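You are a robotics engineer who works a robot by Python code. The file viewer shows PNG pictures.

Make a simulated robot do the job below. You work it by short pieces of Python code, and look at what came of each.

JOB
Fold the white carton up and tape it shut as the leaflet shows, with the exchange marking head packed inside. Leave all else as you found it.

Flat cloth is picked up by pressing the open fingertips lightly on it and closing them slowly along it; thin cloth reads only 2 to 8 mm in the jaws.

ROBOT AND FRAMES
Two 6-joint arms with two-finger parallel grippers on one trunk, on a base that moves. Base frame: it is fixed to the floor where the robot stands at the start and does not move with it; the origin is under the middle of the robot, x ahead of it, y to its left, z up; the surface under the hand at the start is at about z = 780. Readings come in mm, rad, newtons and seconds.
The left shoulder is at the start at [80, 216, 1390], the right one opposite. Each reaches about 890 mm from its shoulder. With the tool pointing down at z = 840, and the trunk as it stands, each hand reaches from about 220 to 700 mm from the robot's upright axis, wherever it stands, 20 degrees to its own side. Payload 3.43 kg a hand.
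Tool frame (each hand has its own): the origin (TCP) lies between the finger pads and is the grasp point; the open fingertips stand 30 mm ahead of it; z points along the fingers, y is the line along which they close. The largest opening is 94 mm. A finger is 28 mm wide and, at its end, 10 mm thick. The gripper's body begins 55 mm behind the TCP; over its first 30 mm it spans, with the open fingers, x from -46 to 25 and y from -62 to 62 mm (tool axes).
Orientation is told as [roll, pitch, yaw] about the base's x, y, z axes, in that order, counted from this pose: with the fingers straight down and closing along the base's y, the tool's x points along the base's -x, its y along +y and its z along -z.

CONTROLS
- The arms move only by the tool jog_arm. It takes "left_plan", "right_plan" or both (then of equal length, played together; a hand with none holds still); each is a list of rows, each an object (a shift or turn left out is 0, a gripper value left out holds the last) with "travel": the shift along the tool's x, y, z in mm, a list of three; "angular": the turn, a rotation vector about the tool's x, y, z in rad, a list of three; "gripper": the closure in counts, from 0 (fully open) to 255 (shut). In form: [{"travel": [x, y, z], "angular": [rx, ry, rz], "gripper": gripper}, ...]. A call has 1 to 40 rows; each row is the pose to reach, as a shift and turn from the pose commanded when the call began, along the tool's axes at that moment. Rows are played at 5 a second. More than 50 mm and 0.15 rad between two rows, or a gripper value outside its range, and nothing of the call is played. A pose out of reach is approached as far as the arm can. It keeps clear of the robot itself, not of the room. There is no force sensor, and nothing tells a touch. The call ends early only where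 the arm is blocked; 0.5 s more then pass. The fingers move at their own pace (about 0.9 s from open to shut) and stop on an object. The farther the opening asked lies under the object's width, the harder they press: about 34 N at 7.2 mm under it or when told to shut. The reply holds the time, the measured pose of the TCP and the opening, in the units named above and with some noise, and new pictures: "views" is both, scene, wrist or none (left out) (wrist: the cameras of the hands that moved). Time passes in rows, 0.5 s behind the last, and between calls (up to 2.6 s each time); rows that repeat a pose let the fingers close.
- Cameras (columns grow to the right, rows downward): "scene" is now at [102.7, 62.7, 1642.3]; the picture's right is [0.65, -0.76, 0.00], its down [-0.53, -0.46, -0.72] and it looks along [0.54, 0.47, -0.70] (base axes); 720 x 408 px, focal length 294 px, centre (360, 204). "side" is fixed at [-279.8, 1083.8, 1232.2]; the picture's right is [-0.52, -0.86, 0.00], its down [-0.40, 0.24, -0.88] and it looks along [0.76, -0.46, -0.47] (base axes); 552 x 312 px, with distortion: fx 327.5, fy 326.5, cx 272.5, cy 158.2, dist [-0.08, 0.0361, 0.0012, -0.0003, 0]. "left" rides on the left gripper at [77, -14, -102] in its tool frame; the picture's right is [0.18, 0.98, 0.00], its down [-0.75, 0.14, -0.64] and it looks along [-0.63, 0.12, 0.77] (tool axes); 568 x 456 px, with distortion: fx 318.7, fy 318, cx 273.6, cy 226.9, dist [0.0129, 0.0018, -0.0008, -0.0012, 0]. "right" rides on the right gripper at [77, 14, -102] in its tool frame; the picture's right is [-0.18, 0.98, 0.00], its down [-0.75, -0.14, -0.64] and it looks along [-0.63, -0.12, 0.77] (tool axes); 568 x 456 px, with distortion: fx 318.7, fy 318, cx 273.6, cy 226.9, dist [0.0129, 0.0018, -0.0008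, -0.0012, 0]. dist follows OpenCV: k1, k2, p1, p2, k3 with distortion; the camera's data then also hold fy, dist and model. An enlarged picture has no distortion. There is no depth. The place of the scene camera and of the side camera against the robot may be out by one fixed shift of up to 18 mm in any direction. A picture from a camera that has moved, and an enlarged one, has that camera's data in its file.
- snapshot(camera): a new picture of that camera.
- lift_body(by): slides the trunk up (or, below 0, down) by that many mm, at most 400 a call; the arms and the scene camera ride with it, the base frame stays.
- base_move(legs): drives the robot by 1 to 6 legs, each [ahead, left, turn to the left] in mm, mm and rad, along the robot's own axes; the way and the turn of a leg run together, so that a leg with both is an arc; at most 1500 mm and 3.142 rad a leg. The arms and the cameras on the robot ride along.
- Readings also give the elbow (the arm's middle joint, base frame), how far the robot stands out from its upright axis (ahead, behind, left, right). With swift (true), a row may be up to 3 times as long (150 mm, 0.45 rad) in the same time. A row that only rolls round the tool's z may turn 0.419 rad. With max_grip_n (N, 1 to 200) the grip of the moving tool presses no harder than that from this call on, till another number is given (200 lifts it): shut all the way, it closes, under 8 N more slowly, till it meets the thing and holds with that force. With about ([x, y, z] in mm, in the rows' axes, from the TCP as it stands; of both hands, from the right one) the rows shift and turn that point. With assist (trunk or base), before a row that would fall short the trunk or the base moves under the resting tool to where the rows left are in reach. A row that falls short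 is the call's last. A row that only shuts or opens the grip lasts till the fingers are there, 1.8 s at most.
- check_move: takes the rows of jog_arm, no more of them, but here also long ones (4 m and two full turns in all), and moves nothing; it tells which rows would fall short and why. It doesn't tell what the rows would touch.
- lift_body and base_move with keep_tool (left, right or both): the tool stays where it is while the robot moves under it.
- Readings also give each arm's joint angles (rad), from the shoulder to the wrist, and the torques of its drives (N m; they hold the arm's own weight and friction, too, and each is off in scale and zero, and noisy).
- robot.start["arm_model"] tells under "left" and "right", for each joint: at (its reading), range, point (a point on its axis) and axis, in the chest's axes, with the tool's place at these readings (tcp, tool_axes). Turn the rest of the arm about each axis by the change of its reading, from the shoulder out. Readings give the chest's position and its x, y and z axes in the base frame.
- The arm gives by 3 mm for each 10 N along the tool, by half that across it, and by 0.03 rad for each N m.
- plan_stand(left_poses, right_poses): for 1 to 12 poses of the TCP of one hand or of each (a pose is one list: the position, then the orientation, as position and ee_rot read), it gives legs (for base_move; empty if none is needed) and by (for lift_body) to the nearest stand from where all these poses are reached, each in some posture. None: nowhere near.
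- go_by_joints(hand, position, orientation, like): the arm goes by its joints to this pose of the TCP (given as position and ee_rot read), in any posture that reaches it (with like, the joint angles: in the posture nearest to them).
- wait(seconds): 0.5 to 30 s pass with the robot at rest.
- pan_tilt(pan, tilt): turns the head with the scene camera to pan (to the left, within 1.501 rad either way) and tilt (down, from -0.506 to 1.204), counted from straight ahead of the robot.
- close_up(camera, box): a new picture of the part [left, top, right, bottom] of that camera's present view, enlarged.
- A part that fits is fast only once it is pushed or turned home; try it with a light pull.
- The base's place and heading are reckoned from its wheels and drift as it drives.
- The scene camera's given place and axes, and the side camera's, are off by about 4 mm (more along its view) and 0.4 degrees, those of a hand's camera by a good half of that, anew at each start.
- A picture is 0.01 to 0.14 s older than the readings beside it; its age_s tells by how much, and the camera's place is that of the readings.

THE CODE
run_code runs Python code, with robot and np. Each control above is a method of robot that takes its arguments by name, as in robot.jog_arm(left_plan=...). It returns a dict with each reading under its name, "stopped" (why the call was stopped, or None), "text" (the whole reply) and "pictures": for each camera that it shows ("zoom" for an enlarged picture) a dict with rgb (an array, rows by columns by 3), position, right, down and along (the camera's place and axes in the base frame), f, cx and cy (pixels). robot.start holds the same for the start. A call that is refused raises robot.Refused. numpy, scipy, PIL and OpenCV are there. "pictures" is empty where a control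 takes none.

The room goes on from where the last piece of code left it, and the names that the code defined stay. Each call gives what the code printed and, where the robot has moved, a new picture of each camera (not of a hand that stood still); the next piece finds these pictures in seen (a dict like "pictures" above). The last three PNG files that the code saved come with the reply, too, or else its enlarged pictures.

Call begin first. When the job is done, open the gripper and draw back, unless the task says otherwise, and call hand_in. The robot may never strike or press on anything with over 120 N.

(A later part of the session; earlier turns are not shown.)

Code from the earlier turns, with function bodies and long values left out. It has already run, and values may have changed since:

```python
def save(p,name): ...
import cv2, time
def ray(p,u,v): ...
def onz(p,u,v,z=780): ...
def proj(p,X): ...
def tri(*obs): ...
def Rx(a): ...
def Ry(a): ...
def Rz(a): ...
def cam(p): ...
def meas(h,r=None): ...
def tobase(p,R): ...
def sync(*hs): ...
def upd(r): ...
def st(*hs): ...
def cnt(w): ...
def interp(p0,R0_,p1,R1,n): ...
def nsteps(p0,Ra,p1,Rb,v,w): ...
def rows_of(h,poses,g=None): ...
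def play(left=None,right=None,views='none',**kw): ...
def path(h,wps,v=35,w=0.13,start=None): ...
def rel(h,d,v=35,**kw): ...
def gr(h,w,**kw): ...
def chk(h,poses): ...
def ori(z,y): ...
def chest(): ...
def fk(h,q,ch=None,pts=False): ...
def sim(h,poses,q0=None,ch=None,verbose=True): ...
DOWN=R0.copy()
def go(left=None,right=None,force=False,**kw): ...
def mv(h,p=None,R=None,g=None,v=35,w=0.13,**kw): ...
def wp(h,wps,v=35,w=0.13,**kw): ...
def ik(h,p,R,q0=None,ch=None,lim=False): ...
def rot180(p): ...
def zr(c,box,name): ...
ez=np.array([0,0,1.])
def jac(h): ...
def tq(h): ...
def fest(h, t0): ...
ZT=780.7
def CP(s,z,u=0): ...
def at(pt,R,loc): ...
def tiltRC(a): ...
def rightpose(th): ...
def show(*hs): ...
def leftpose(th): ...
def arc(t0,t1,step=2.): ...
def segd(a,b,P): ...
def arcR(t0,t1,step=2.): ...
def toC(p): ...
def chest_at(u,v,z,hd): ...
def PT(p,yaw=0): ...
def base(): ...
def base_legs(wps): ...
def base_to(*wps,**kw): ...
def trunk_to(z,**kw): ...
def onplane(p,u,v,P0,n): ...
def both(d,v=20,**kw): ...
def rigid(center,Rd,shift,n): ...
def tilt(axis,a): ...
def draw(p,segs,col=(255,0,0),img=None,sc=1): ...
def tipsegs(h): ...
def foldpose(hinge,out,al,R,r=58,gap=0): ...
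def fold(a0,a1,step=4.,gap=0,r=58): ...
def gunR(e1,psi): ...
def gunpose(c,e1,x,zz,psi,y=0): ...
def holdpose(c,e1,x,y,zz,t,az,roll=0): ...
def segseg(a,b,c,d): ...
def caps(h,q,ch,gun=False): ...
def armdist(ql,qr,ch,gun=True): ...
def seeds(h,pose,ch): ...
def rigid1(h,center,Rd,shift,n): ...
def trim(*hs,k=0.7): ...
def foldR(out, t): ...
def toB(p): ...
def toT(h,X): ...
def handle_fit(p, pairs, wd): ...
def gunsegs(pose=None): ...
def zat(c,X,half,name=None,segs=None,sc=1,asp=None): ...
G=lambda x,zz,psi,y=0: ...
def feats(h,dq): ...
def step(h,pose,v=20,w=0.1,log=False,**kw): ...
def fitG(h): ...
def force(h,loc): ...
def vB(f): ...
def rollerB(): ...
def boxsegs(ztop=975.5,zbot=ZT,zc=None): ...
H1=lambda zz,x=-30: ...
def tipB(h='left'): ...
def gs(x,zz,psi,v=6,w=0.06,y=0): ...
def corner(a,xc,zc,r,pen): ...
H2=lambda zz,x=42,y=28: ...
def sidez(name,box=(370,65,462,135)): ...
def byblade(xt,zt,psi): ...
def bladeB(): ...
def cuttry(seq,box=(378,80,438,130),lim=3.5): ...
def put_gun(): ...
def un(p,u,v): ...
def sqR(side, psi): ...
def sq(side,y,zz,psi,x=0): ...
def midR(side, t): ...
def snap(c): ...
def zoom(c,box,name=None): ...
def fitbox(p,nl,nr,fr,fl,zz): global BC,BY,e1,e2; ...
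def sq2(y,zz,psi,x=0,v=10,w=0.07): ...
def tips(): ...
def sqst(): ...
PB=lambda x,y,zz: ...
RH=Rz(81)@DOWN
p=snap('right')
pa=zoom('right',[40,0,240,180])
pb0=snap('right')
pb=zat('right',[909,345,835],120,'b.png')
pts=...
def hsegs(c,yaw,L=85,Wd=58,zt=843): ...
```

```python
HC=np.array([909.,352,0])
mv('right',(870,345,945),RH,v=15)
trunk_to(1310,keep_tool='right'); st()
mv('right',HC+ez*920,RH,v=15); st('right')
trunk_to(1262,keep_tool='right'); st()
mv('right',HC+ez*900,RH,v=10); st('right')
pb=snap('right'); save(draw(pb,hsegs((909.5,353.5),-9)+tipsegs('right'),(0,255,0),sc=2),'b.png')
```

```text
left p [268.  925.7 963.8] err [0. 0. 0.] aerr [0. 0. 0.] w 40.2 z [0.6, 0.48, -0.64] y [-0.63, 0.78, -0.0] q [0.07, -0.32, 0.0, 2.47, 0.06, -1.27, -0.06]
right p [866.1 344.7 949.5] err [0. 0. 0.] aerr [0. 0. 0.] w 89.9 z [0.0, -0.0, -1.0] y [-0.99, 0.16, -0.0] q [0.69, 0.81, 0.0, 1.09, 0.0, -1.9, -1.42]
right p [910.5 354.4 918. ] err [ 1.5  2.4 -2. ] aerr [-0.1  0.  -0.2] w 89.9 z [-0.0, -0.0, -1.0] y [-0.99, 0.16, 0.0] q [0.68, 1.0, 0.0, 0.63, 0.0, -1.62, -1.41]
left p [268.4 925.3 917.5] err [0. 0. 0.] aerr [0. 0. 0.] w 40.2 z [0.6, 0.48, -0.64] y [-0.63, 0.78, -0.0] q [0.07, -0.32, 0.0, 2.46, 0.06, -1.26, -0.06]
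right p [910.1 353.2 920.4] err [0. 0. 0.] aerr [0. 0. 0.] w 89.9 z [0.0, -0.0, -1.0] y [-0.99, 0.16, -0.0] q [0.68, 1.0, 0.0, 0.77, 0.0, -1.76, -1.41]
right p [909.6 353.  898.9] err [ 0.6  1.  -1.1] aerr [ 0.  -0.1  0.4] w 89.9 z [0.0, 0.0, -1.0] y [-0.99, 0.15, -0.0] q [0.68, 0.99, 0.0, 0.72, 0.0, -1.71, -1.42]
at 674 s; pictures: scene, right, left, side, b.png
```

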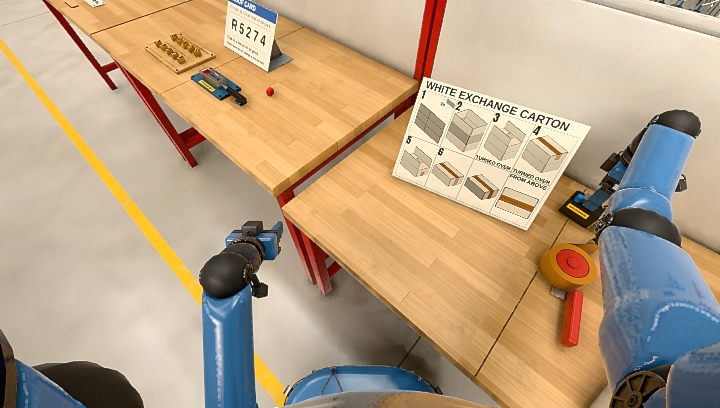

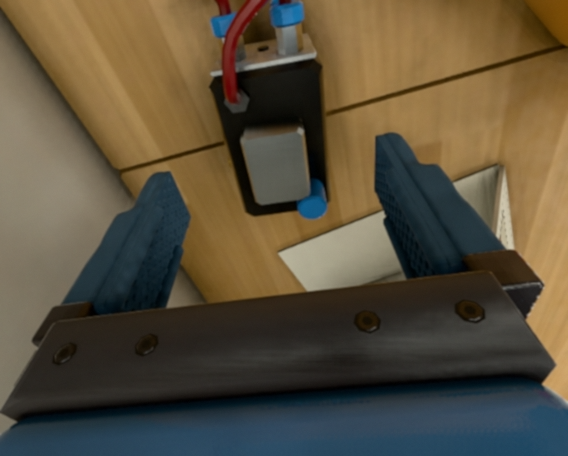

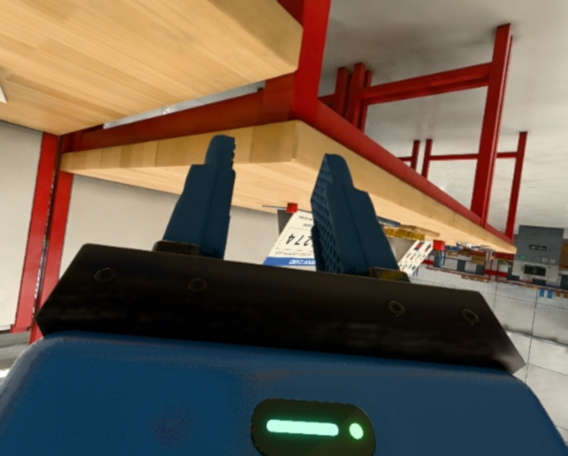

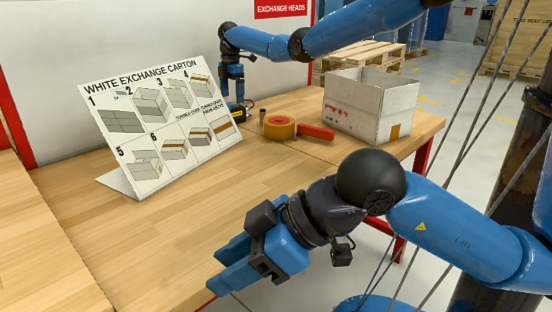

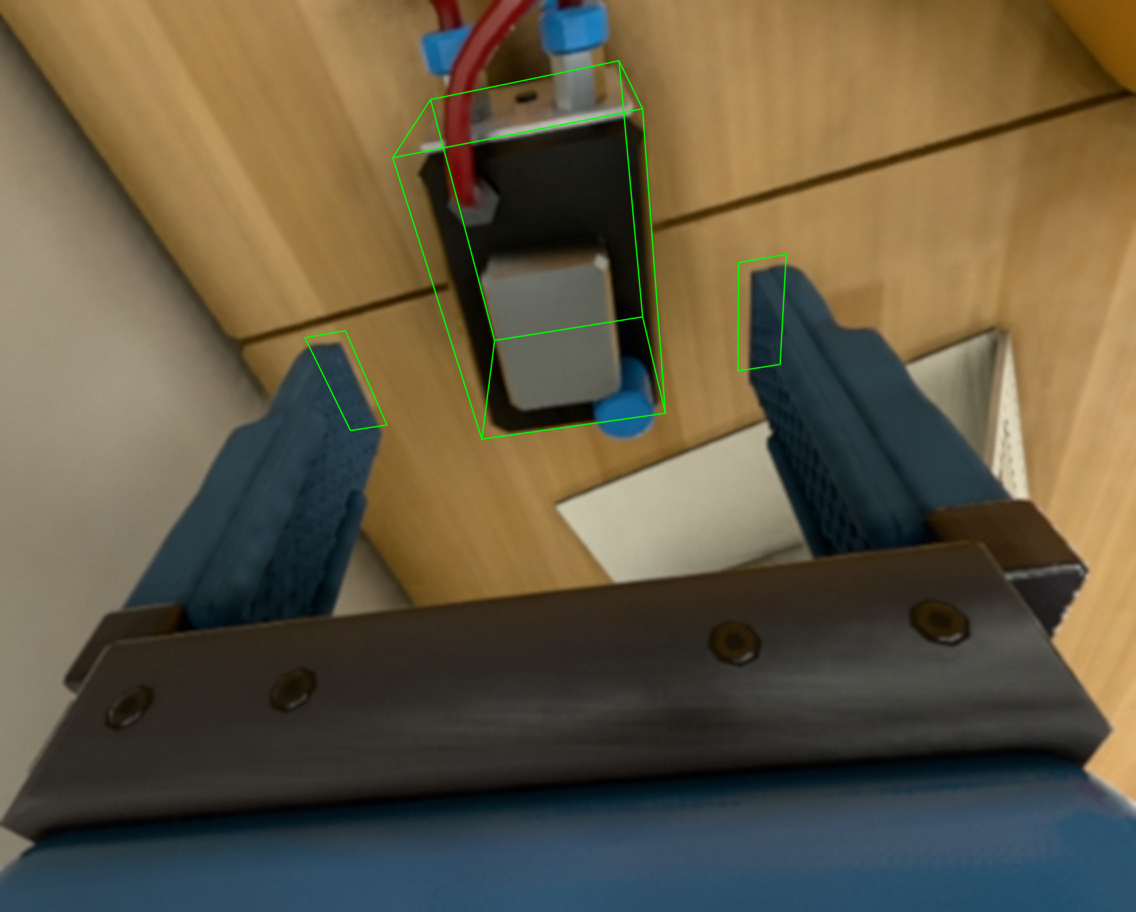

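```python
HC=np.array([907.,351,0])
mv('right',HC+ez*870,RH,v=10)
mv('right',HC+ez*847,RH,v=8); st('right')
t0r=tq('right')
w=gr('right',0,max_grip_n=200); print('w',w); st('right'); print(fest('right',t0r))
pb=snap('right'); save(pb['rgb'],'b.png')
```

```text
right p [907.4 352.1 846.9] err [ 0.4  1.1 -0.1] aerr [ 0.  -0.1  0.3] w 89.9 z [0.0, 0.0, -1.0] y [-0.99, 0.15, -0.0] q [0.68, 1.0, 0.0, 0.54, 0.0, -1.54, -1.42]
w 54.8
right p [907.5 352.1 847.2] err [0.5 1.1 0.2] aerr [ 0.  -0.1  0.3] w 54.8 z [0.0, 0.0, -1.0] y [-0.99, 0.15, -0.0] q [0.68, 1.0, 0.0, 0.53, 0.0, -1.53, -1.42]
[-0.3 -0.4 -0.4]
at 678 s; pictures: scene, right, side, b.png
```

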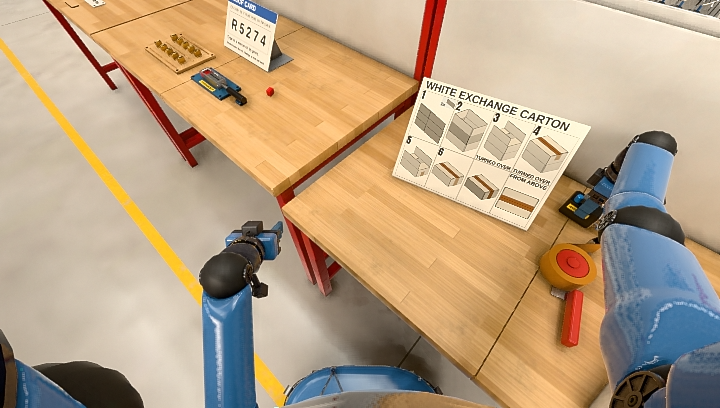

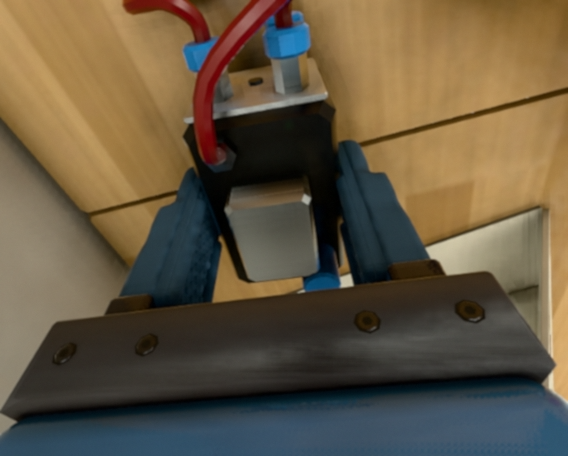

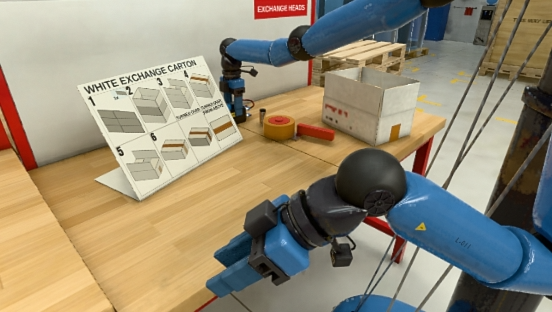

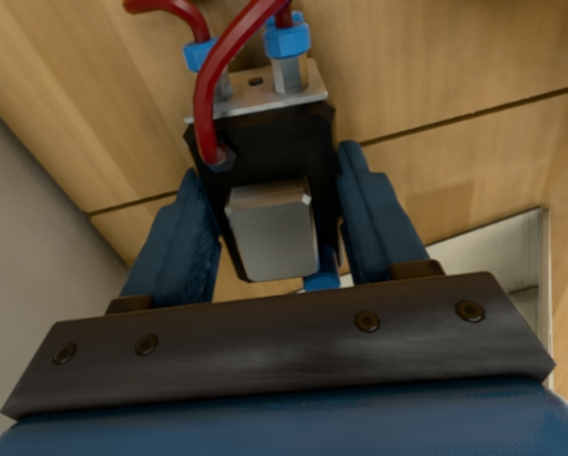

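```python
h_in0=pb; t0r=tq('right'); zgrip=meas('right')[0][2]
rel('right',[0,0,15],v=4); st('right'); print(fest('right',t0r))
upd(robot.wait(seconds=1.5))
pc=snap('right'); save(np.hstack([h_in0['rgb'],pc['rgb']]),'b.png')
```

```text
right p [906.3 351.8 859.1] err [-0.7  0.8 -2.9] aerr [ 0.4 -0.   0.3] w 54.8 z [0.0, 0.01, -1.0] y [-0.99, 0.15, 0.0] q [0.68, 0.98, 0.0, 0.62, 0.01, -1.6, -1.42]
[0.1 0.4 5. ]
at 680 s; pictures: scene, right, side, b.png
```

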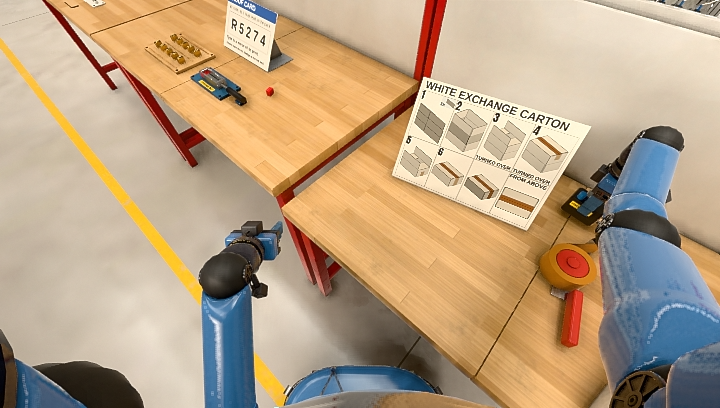

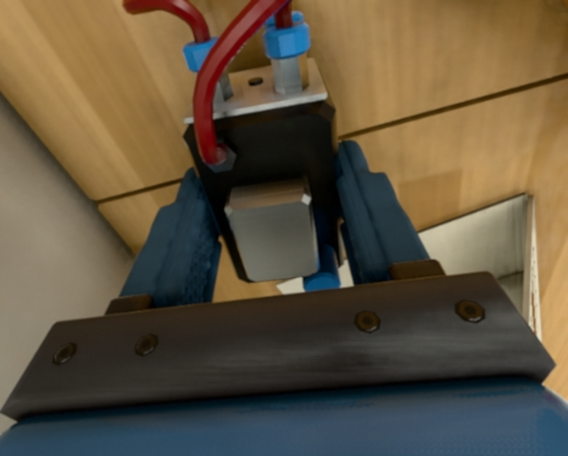

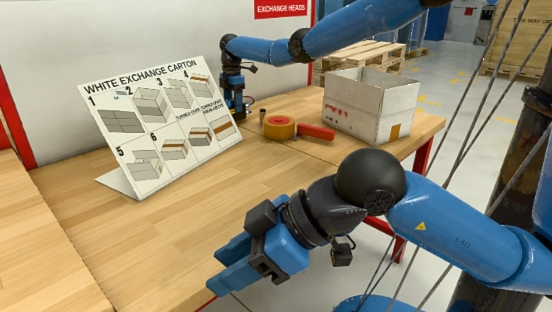

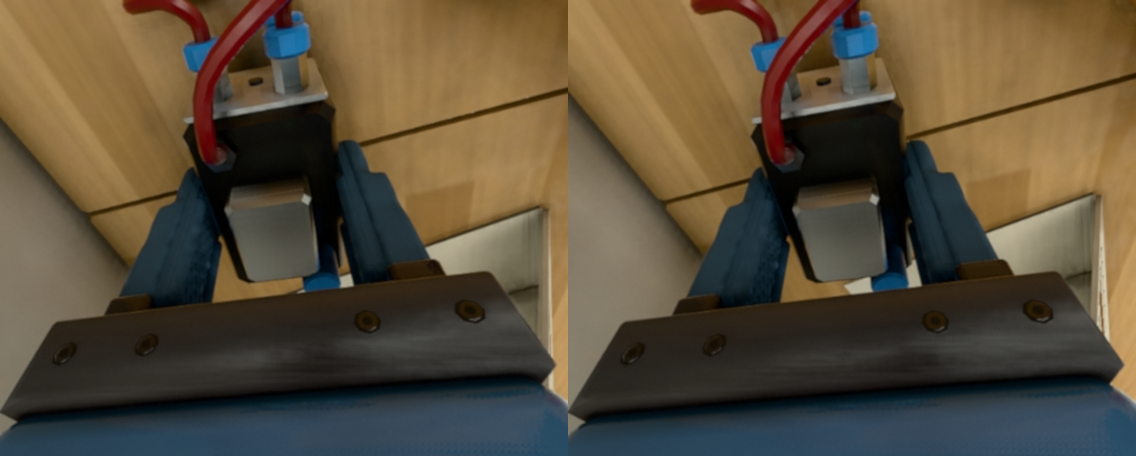

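```python
X,e=tri((pa,88,45),(pb0,167,32)); print('hose far bend',X,e)
X,e=tri((pa,268,14),(pb0,260,19)); print('hose near end',X,e)
X,e=tri((pa,150,110),(pb0,206,72)); print('hose arc',X,e)
trunk_to(1490); st()
save(snap('right')['rgb'],'b.png')
```

```text
hose far bend [931.3 271.2 823.2] [0.3, 0.3]
hose near end [870.  283.1 840.7] [0.5, 0.5]
hose arc [907.5 293.1 859.1] [2.0, 2.0]
left p [ 269.3  926.1 1140.9] err [0. 0. 0.] aerr [0. 0. 0.] w 40.2 z [0.6, 0.48, -0.64] y [-0.63, 0.78, -0.0] q [0.07, -0.32, 0.0, 2.47, 0.06, -1.27, -0.06]
right p [ 908.1  351.7 1084.5] err [0. 0. 0.] aerr [0. 0. 0.] w 54.8 z [-0.0, 0.01, -1.0] y [-0.99, 0.15, 0.0] q [0.68, 0.98, 0.0, 0.62, 0.01, -1.61, -1.42]
at 684 s; pictures: scene, right, left, side, b.png
```

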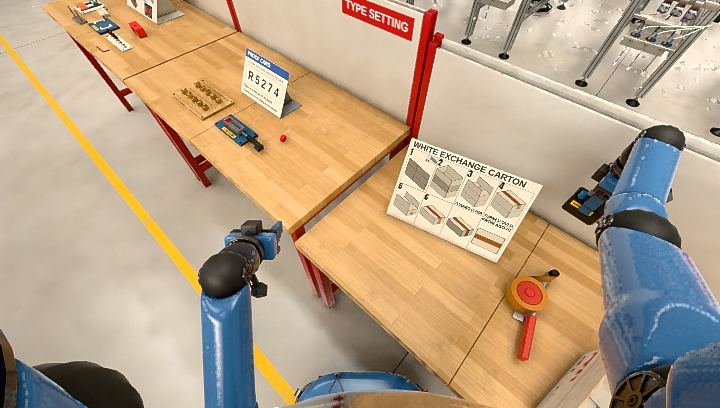

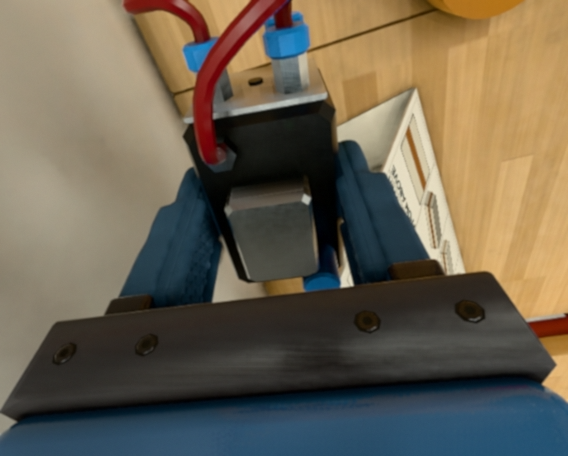

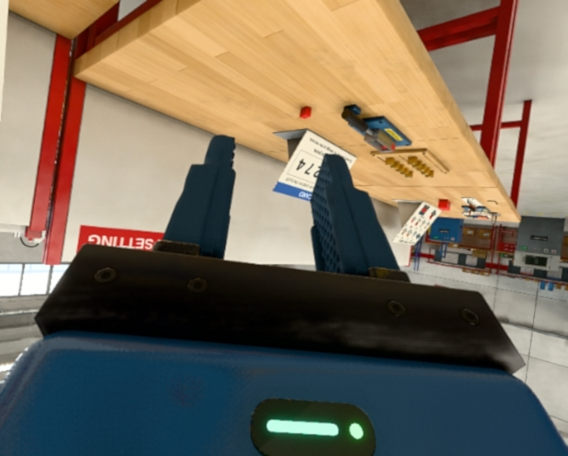

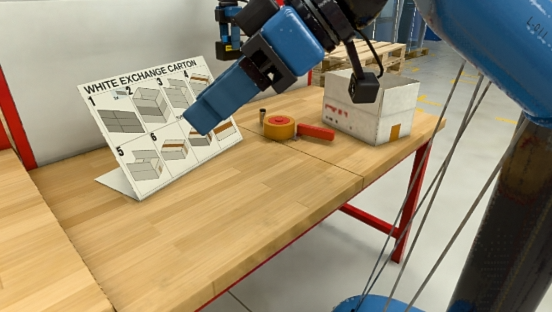

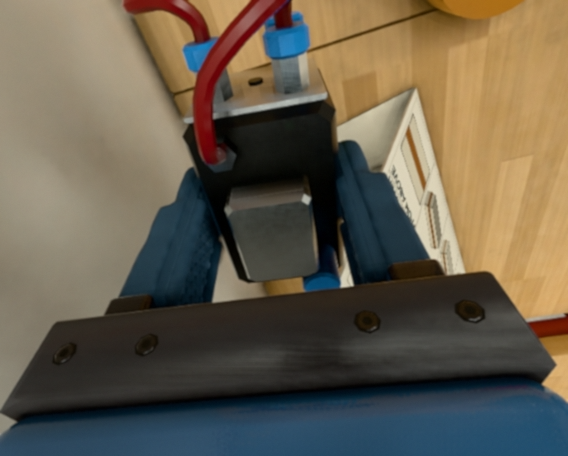

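```python
for (u,v,hd),P in (((-130,300,39.5),(708,185)),((-130,300,39.5),(620,130)),((-130,300,20),(620,130)),((-130,300,20),(545,115)),((-110,200,20),(545,115)),((-110,200,0),(545,115)),((-110,200,0),(523,105))):
    for z in (1075,):
        q,e,mar=ik('right',np.array([*P,z]),Rz(76)@DOWN,None,chest_at(u,v,1500,hd)); print((u,v,hd),P,z,q.round(2).tolist(),round(e,3),mar.min().round(2))
for zc in (1500,1420,1380,1330):
  for z in (1000,920,850):
    q,e,mar=ik('right',np.array([523,105,z]),Rz(74)@DOWN,None,chest_at(-110,200,zc,0)); print(zc,z,q.round(2).tolist(),round(e,3),mar.min().round(2))
```

```text
(-130, 300, 39.5) (708, 185) 1075 [0.69, 0.99, 0.0, 0.52, -0.0, -1.52, -1.33] 0.0 0.49
(-130, 300, 39.5) (620, 130) 1075 [0.79, 0.61, 0.0, 1.25, -0.0, -1.86, -1.42] 0.0 0.15
(-130, 300, 20) (620, 130) 1075 [0.34, 0.78, 0.0, 0.94, -0.0, -1.72, -1.32] 0.0 0.29
(-130, 300, 20) (545, 115) 1075 [0.37, 0.53, 0.0, 1.39, -0.0, -1.92, -1.34] 0.0 0.09
(-110, 200, 20) (545, 115) 1075 [0.17, 0.5, 0.0, 1.45, -0.0, -1.94, -1.15] 0.0 0.06
(-110, 200, 0) (545, 115) 1075 [-0.22, 0.74, 0.0, 1.02, -0.0, -1.76, -1.1] 0.0 0.25
(-110, 200, 0) (523, 105) 1075 [-0.22, 0.65, 0.0, 1.17, -0.0, -1.83, -1.11] 0.0 0.18
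1500 1000 [-0.22, 0.65, 0.0, 0.95, -0.0, -1.6, -1.08] 0.0 0.41
1500 920 [-0.22, 0.77, 0.0, 0.45, -0.0, -1.23, -1.08] 0.0 0.42
1500 850 [-0.22, 0.76, 0.0, 0.31, -0.0, -1.07, -1.08] 0.133 0.27
1420 1000 [-0.22, 0.66, 0.0, 1.19, -0.0, -1.84, -1.08] 0.0 0.17
1420 920 [-0.22, 0.65, 0.0, 0.95, -0.0, -1.6, -1.08] 0.0 0.41
1420 850 [-0.22, 0.73, 0.0, 0.56, -0.0, -1.3, -1.08] 0.0 0.53
1380 1000 [-0.22, 0.68, 0.0, 1.26, -0.0, -1.95, -1.08] 0.0 0.06
1380 920 [-0.22, 0.64, 0.0, 1.08, -0.0, -1.73, -1.08] 0.0 0.28
1380 850 [-0.22, 0.67, 0.0, 0.82, -0.0, -1.49, -1.08] 0.0 0.52
1330 1000 [-0.22, 0.73, 0.0, 1.34, -0.0, -2.07, -1.08] 0.0 -0.06
1330 920 [-0.22, 0.66, 0.0, 1.21, -0.0, -1.87, -1.08] 0.0 0.14
1330 850 [-0.22, 0.64, 0.0, 1.02, -0.0, -1.66, -1.08] 0.0 0.34
at 684 s; pictures: none, as the robot has not moved
```

```python
trunk_to(1503)
base_to((-130,300,39.5)); st('right')
mv('right',(620,130,1080),Rz(76)@DOWN,v=20,w=0.06)
base_to((-130,300,20),keep_tool='right'); st('right')
mv('right',(550,115,1080),Rz(76)@DOWN,v=20,w=0.06)
base_to((-110,200,0),keep_tool='right'); st()
```

```text
base (array([-125.9,  298. ,    0. ]), np.float64(38.9038342893829))
right p [ 712.9  184.9 1102.8] err [0. 0. 0.] aerr [0. 0. 0.] w 54.8 z [0.0, 0.01, -1.0] y [-0.99, 0.15, 0.0] q [0.68, 0.98, 0.0, 0.63, 0.01, -1.61, -1.42]
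base (array([-123.6,  301.5,    0. ]), np.float64(20.798367963248882))
right p [ 621.5  135.1 1079.5] err [0. 0. 0.] aerr [0. 0. 0.] w 54.8 z [-0.0, 0.0, -1.0] y [-0.97, 0.24, 0.0] q [0.35, 0.78, 0.0, 0.96, 0.0, -1.74, -1.32]
base (array([-114.1,  199.1,    0. ]), np.float64(-0.6302535746439061))
left p [ 331.6  427.  1157. ] err [0. 0. 0.] aerr [0. 0. 0.] w 40.2 z [0.77, -0.01, -0.64] y [0.01, 1.0, -0.0] q [0.07, -0.32, 0.0, 2.47, 0.06, -1.27, -0.06]
right p [ 548.6  116.1 1079.8] err [0. 0. 0.] aerr [0. 0. 0.] w 54.8 z [-0.0, -0.0, -1.0] y [-0.97, 0.25, 0.0] q [-0.23, 0.78, 0.0, 0.95, -0.0, -1.73, -1.1]
at 700 s; pictures: scene, right, left, side
```

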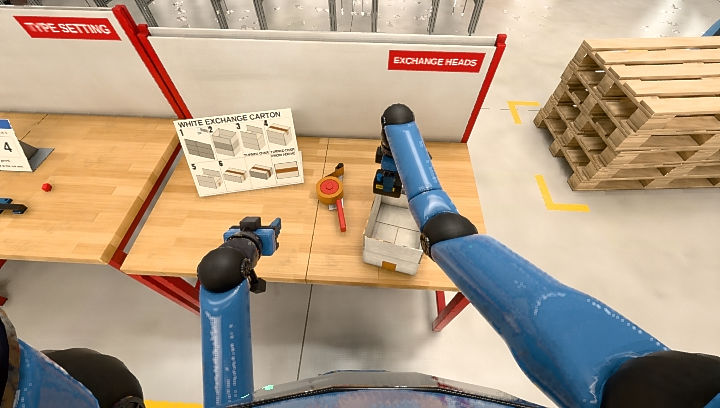

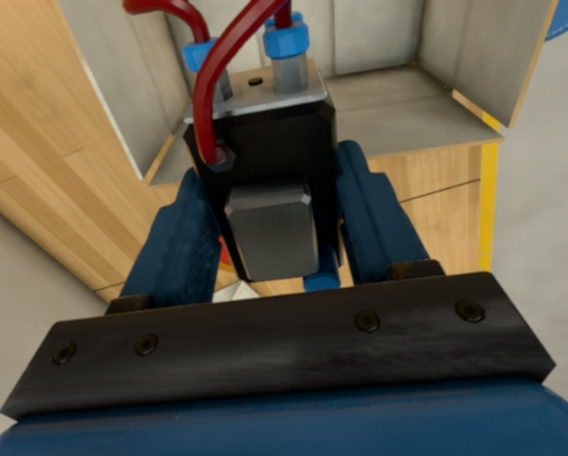

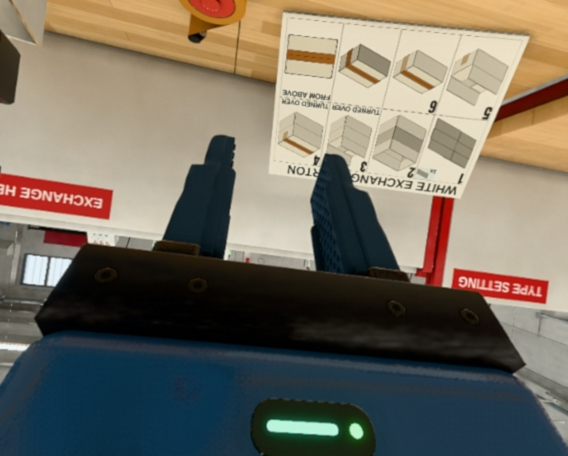

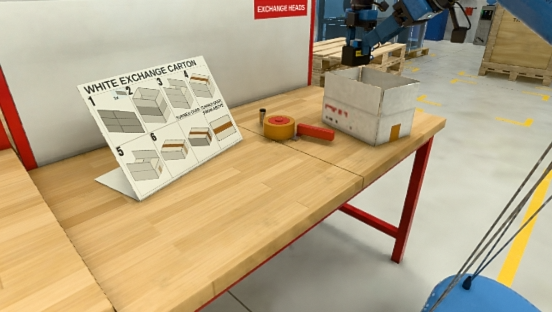

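```python
p1=snap('right')
mv('right',(500,-10,1080),Rz(74)@DOWN,v=20,w=0.06); 
p2=snap('right')
mv('right',(495,-70,1080),Rz(74)@DOWN,v=20,w=0.06); 
p3=snap('right')
for q,n in ((p1,'a.png'),(p2,'b.png'),(p3,'c.png')): save(cv2.resize(q['rgb'],None,fx=2,fy=2,interpolation=cv2.INTER_CUBIC),n)
```

```text
at 703 s; pictures: scene, right, side, a.png, b.png, c.png
```

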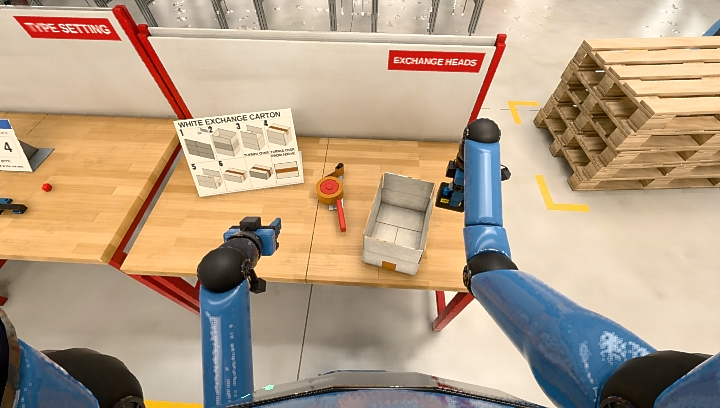

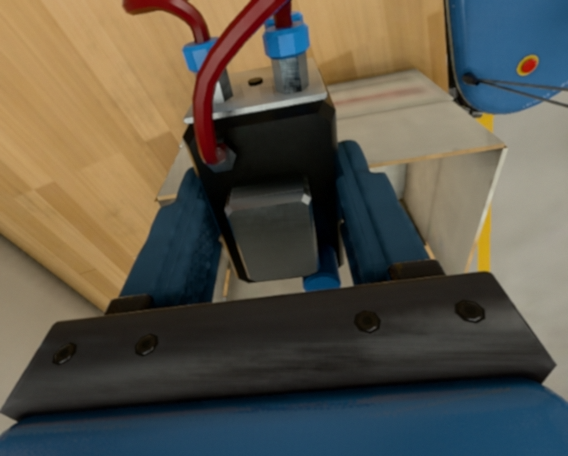

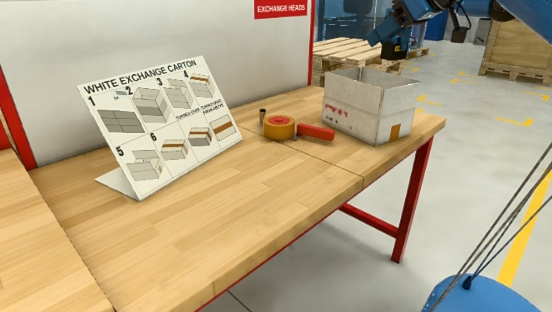

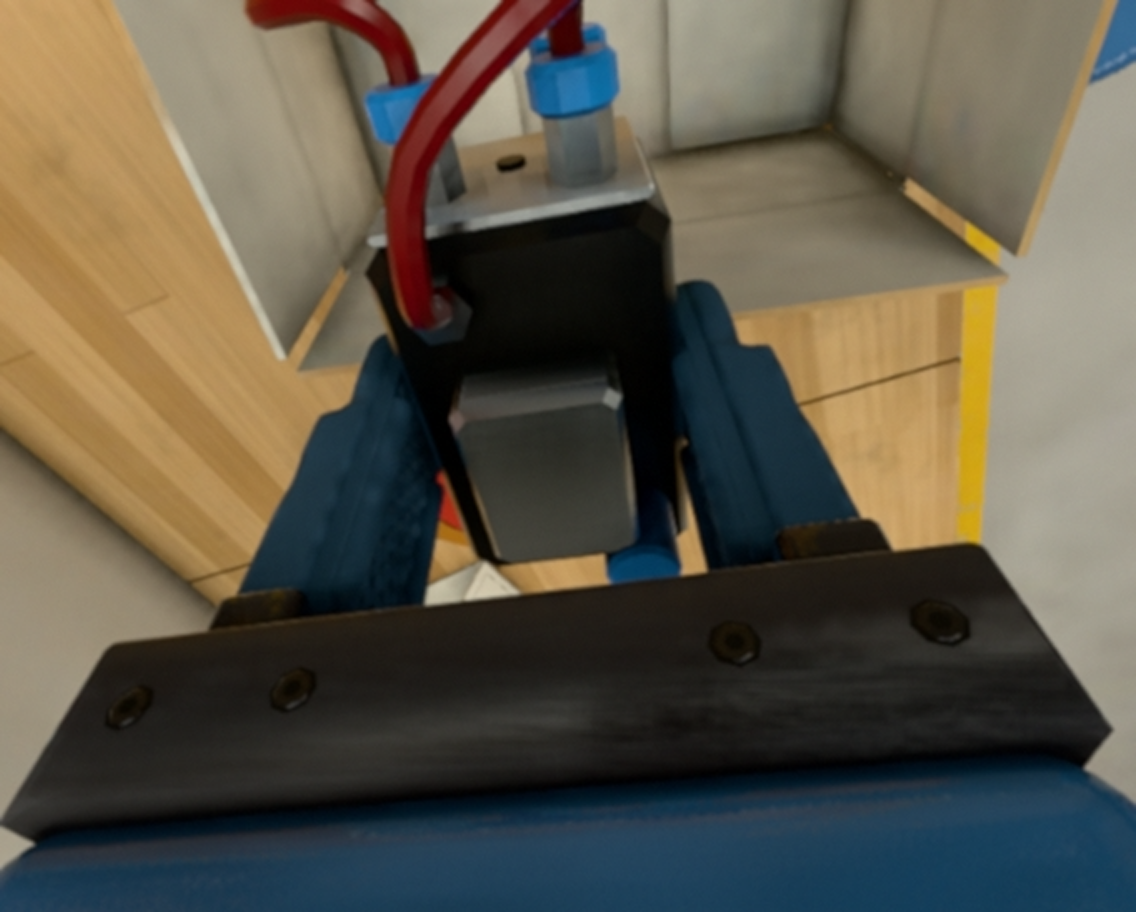

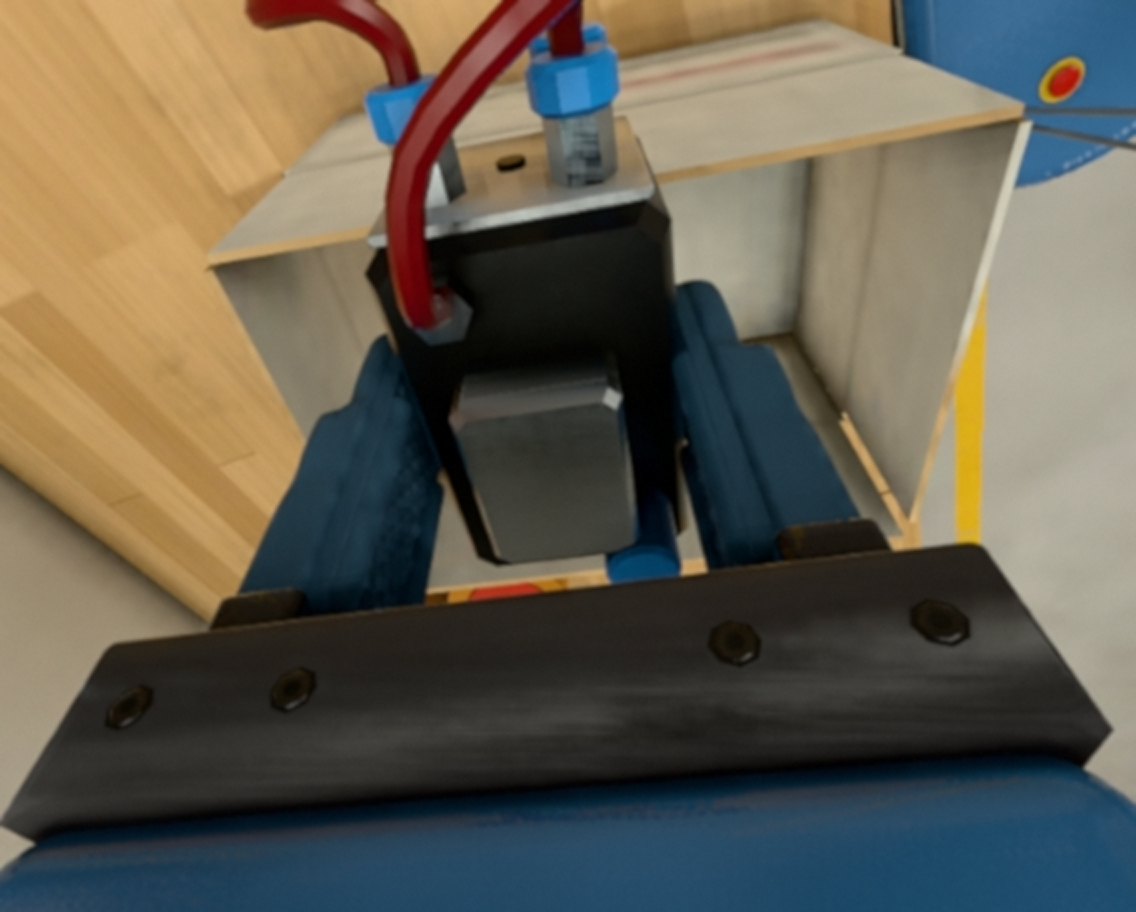

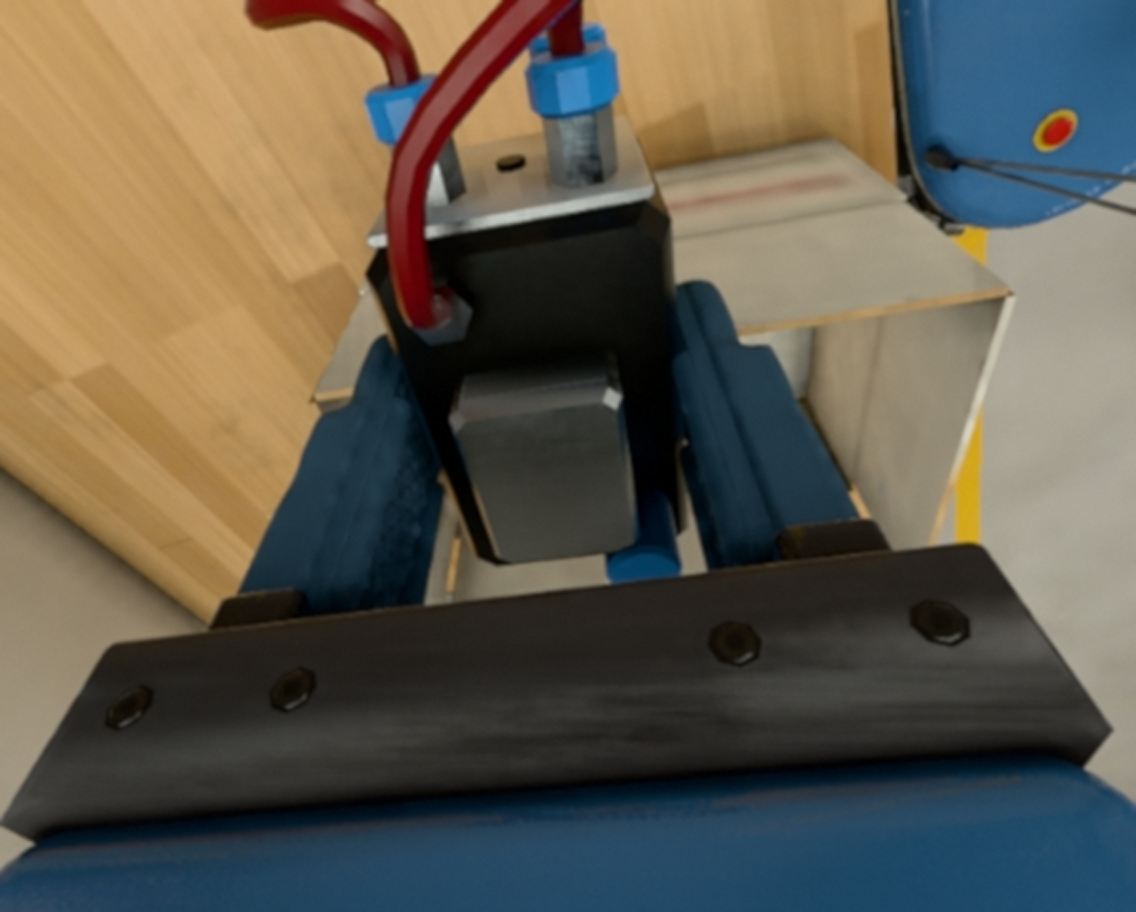

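```python
H=lambda a,b:(a/2-0.25,b/2-0.25)
print('R far tip',tri((p2,*H(208,264)),(p3,*H(315,403))))
print('R near tip',tri((p2,*H(1024,112)),(p3,*H(1010,293))))
print('R near hinge',tri((p2,*H(903,53)),(p3,*H(907,200))))
print('R near bottom',tri((p2,*H(822,18)),(p3,*H(830,139))), onz(p2,*H(822,18),ZT))
print('R far bottom', onz(p2,*H(335,118),ZT))
print('L near tip',tri((p1,*H(1005,279)),(p2,*H(905,545))),onz(p1,*H(1005,279),974),'L far tip',onz(p1,*H(299,371),974))
print('R tips on 974',onz(p2,*H(208,264),974),onz(p2,*H(1024,112),974))
print('near short tips',onz(p1,*H(1021,254),968),onz(p2,*H(1028,122),968),onz(p2,*H(914,520),968),'far short',onz(p1,*H(282,358),968),onz(p2,*H(212,268),968))
print('L hinge',onz(p1,*H(902,190),882),onz(p1,*H(345,270),882))
```

```text
R far tip (array([607.1, -51.5, 980.5]), [0.6, 0.6])
R near tip (array([363. ,  18.6, 979.1]), [0.6, 0.6])
R near hinge (array([360.1,  18.1, 889.7]), [0.7, 0.7])
R near bottom (array([359.7,  17.6, 788.4]), [1.6, 1.6]) [355.9  19.8 780.7]
R far bottom [614.  -55.1 780.7]
L near tip (array([417.4, 190.7, 984.7]), [1.8, 1.8]) [414.  197.3 974. ] L far tip [659.3 124.4 974. ]
R tips on 974 [610.9 -50.6 974. ] [359.6  21.3 974. ]
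near short tips [406.1 193.9 968. ] [355.5  27.8 968. ] [405.5 198.5 968. ] far short [665.5 119.2 968. ] [614.9 -48.  968. ]
L hinge [410.6 197.7 882. ] [663.4 122.2 882. ]
at 703 s; pictures: none, as the robot has not moved
```

```python
BC=np.array([511.,72,0]); BY=-16.1; e1=Rz(BY)@[1.,0,0]; e2=np.cross(ez,e1)
RP=Rz(90+BY)@DOWN
mv('right',PB(0,28,1075),RP,v=20,w=0.06); st('right')
mv('right',PB(0,28,1020),RP,v=12); st('right')
trunk_to(1440,keep_tool='right')
mv('right',PB(0,28,985),RP,v=10); st('right'); print(toB(meas('right')[0]))
q=snap('right'); save(draw(q,boxsegs(975)+boxsegs(882),(0,255,0),sc=2),'a.png'); sidez('s.png',(310,20,440,150))
```

```text
right p [ 517.9   98.1 1074.4] err [-0.8 -0.8 -0.6] aerr [ 0.2 -0.1 -0.1] w 54.8 z [0.0, 0.0, -1.0] y [-0.96, 0.28, 0.0] q [-0.21, 0.65, 0.0, 1.17, 0.0, -1.82, -1.09]
right p [ 518.7   97.7 1020.3] err [-0.1 -1.2  0.3] aerr [ 0.2 -0.1 -0.1] w 54.8 z [0.0, 0.0, -1.0] y [-0.96, 0.28, 0.0] q [-0.21, 0.64, 0.0, 1.02, 0.0, -1.66, -1.09]
right p [518.4  97.8 982.9] err [-0.4 -1.1 -2.1] aerr [-0.1 -0.1 -0. ] w 54.8 z [0.0, -0.0, -1.0] y [-0.96, 0.28, -0.0] q [-0.21, 0.64, 0.0, 1.1, -0.0, -1.74, -1.09]
[ -0.1  26.8 982.9]
at 710 s; pictures: scene, right, left, side, a.png, s.png
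```

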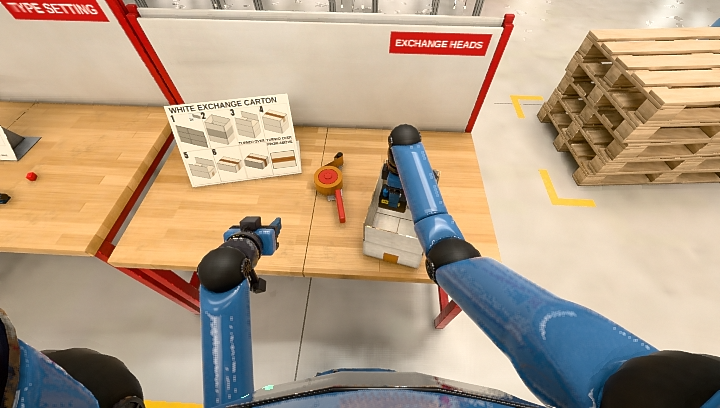

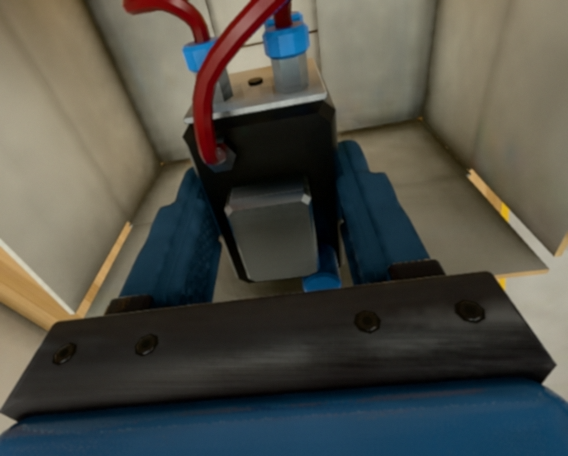

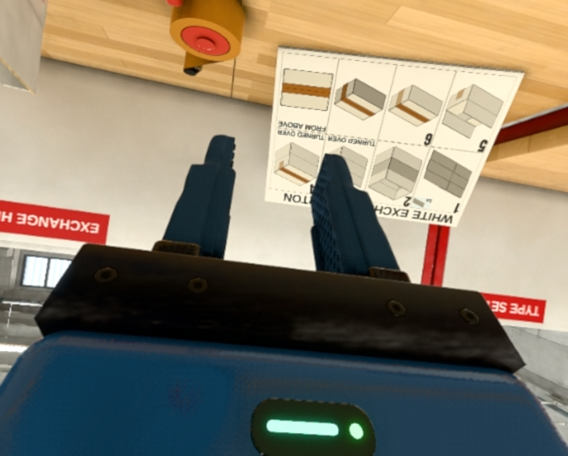

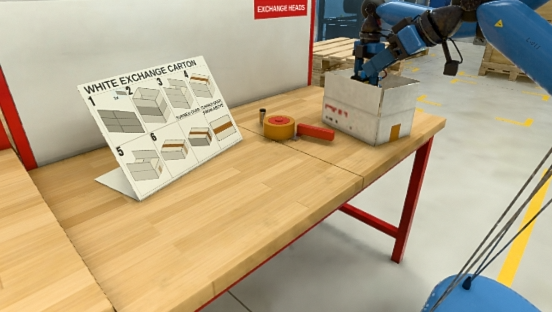

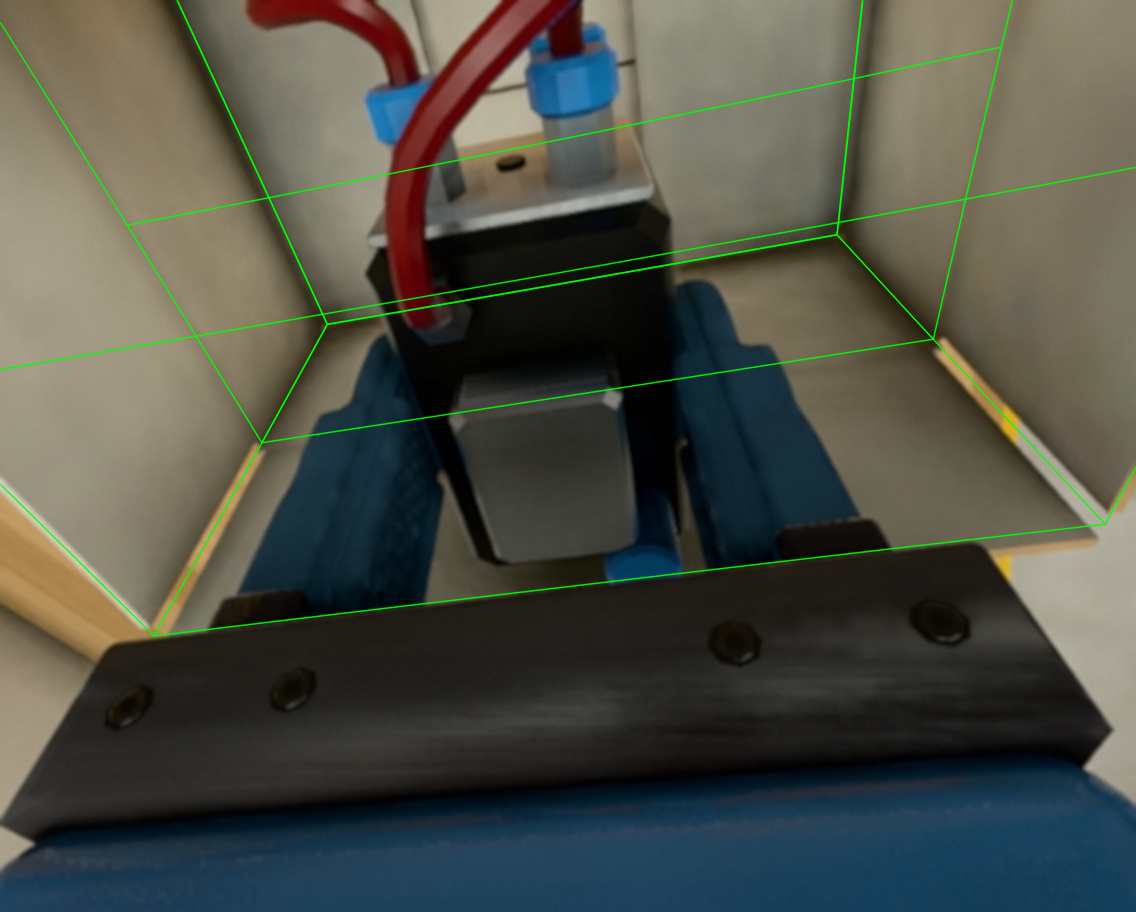

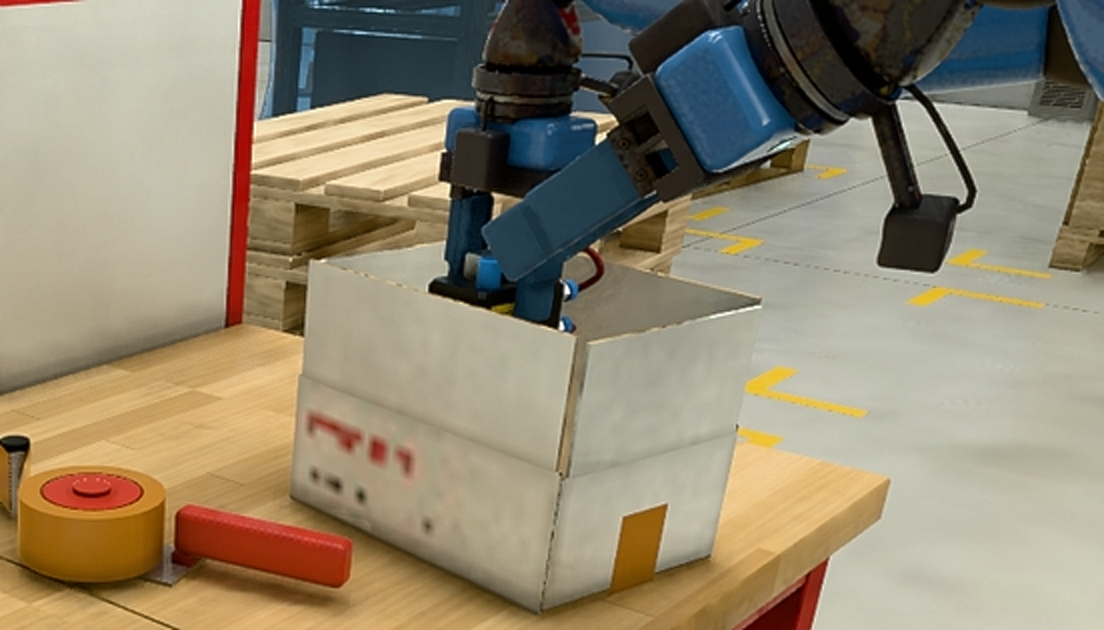

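```python
mv('right',PB(0,29,950),RP,v=10)
trunk_to(1390,keep_tool='right')
mv('right',PB(0,29,925),RP,v=8); t0r=tq('right'); print(toB(meas('right')[0]))
for z in (905,890,878,868):
    mv('right',PB(0,29,z),RP,v=5); f=vB(fest('right',t0r)); print(z,toB(meas('right')[0]),f)
    if np.linalg.norm(f)>5: break
sidez('s.png',(310,20,440,150)); zat('scene',PB(0,0,930),70,'a.png');
```

```text
[  1.8  28.5 924.1]
905 [  2.2  29.3 905.1] [ 0.5  0.4 -0.1]
890 [  0.9  29.8 889.5] [0.3 0.3 0.2]
878 [  0.9  29.6 876.7] [-0.4  0.1  0.4]
868 [  1.   28.9 866.2] [0.8 0.1 0.2]
at 718 s; pictures: scene, right, left, side, s.png, a.png
```

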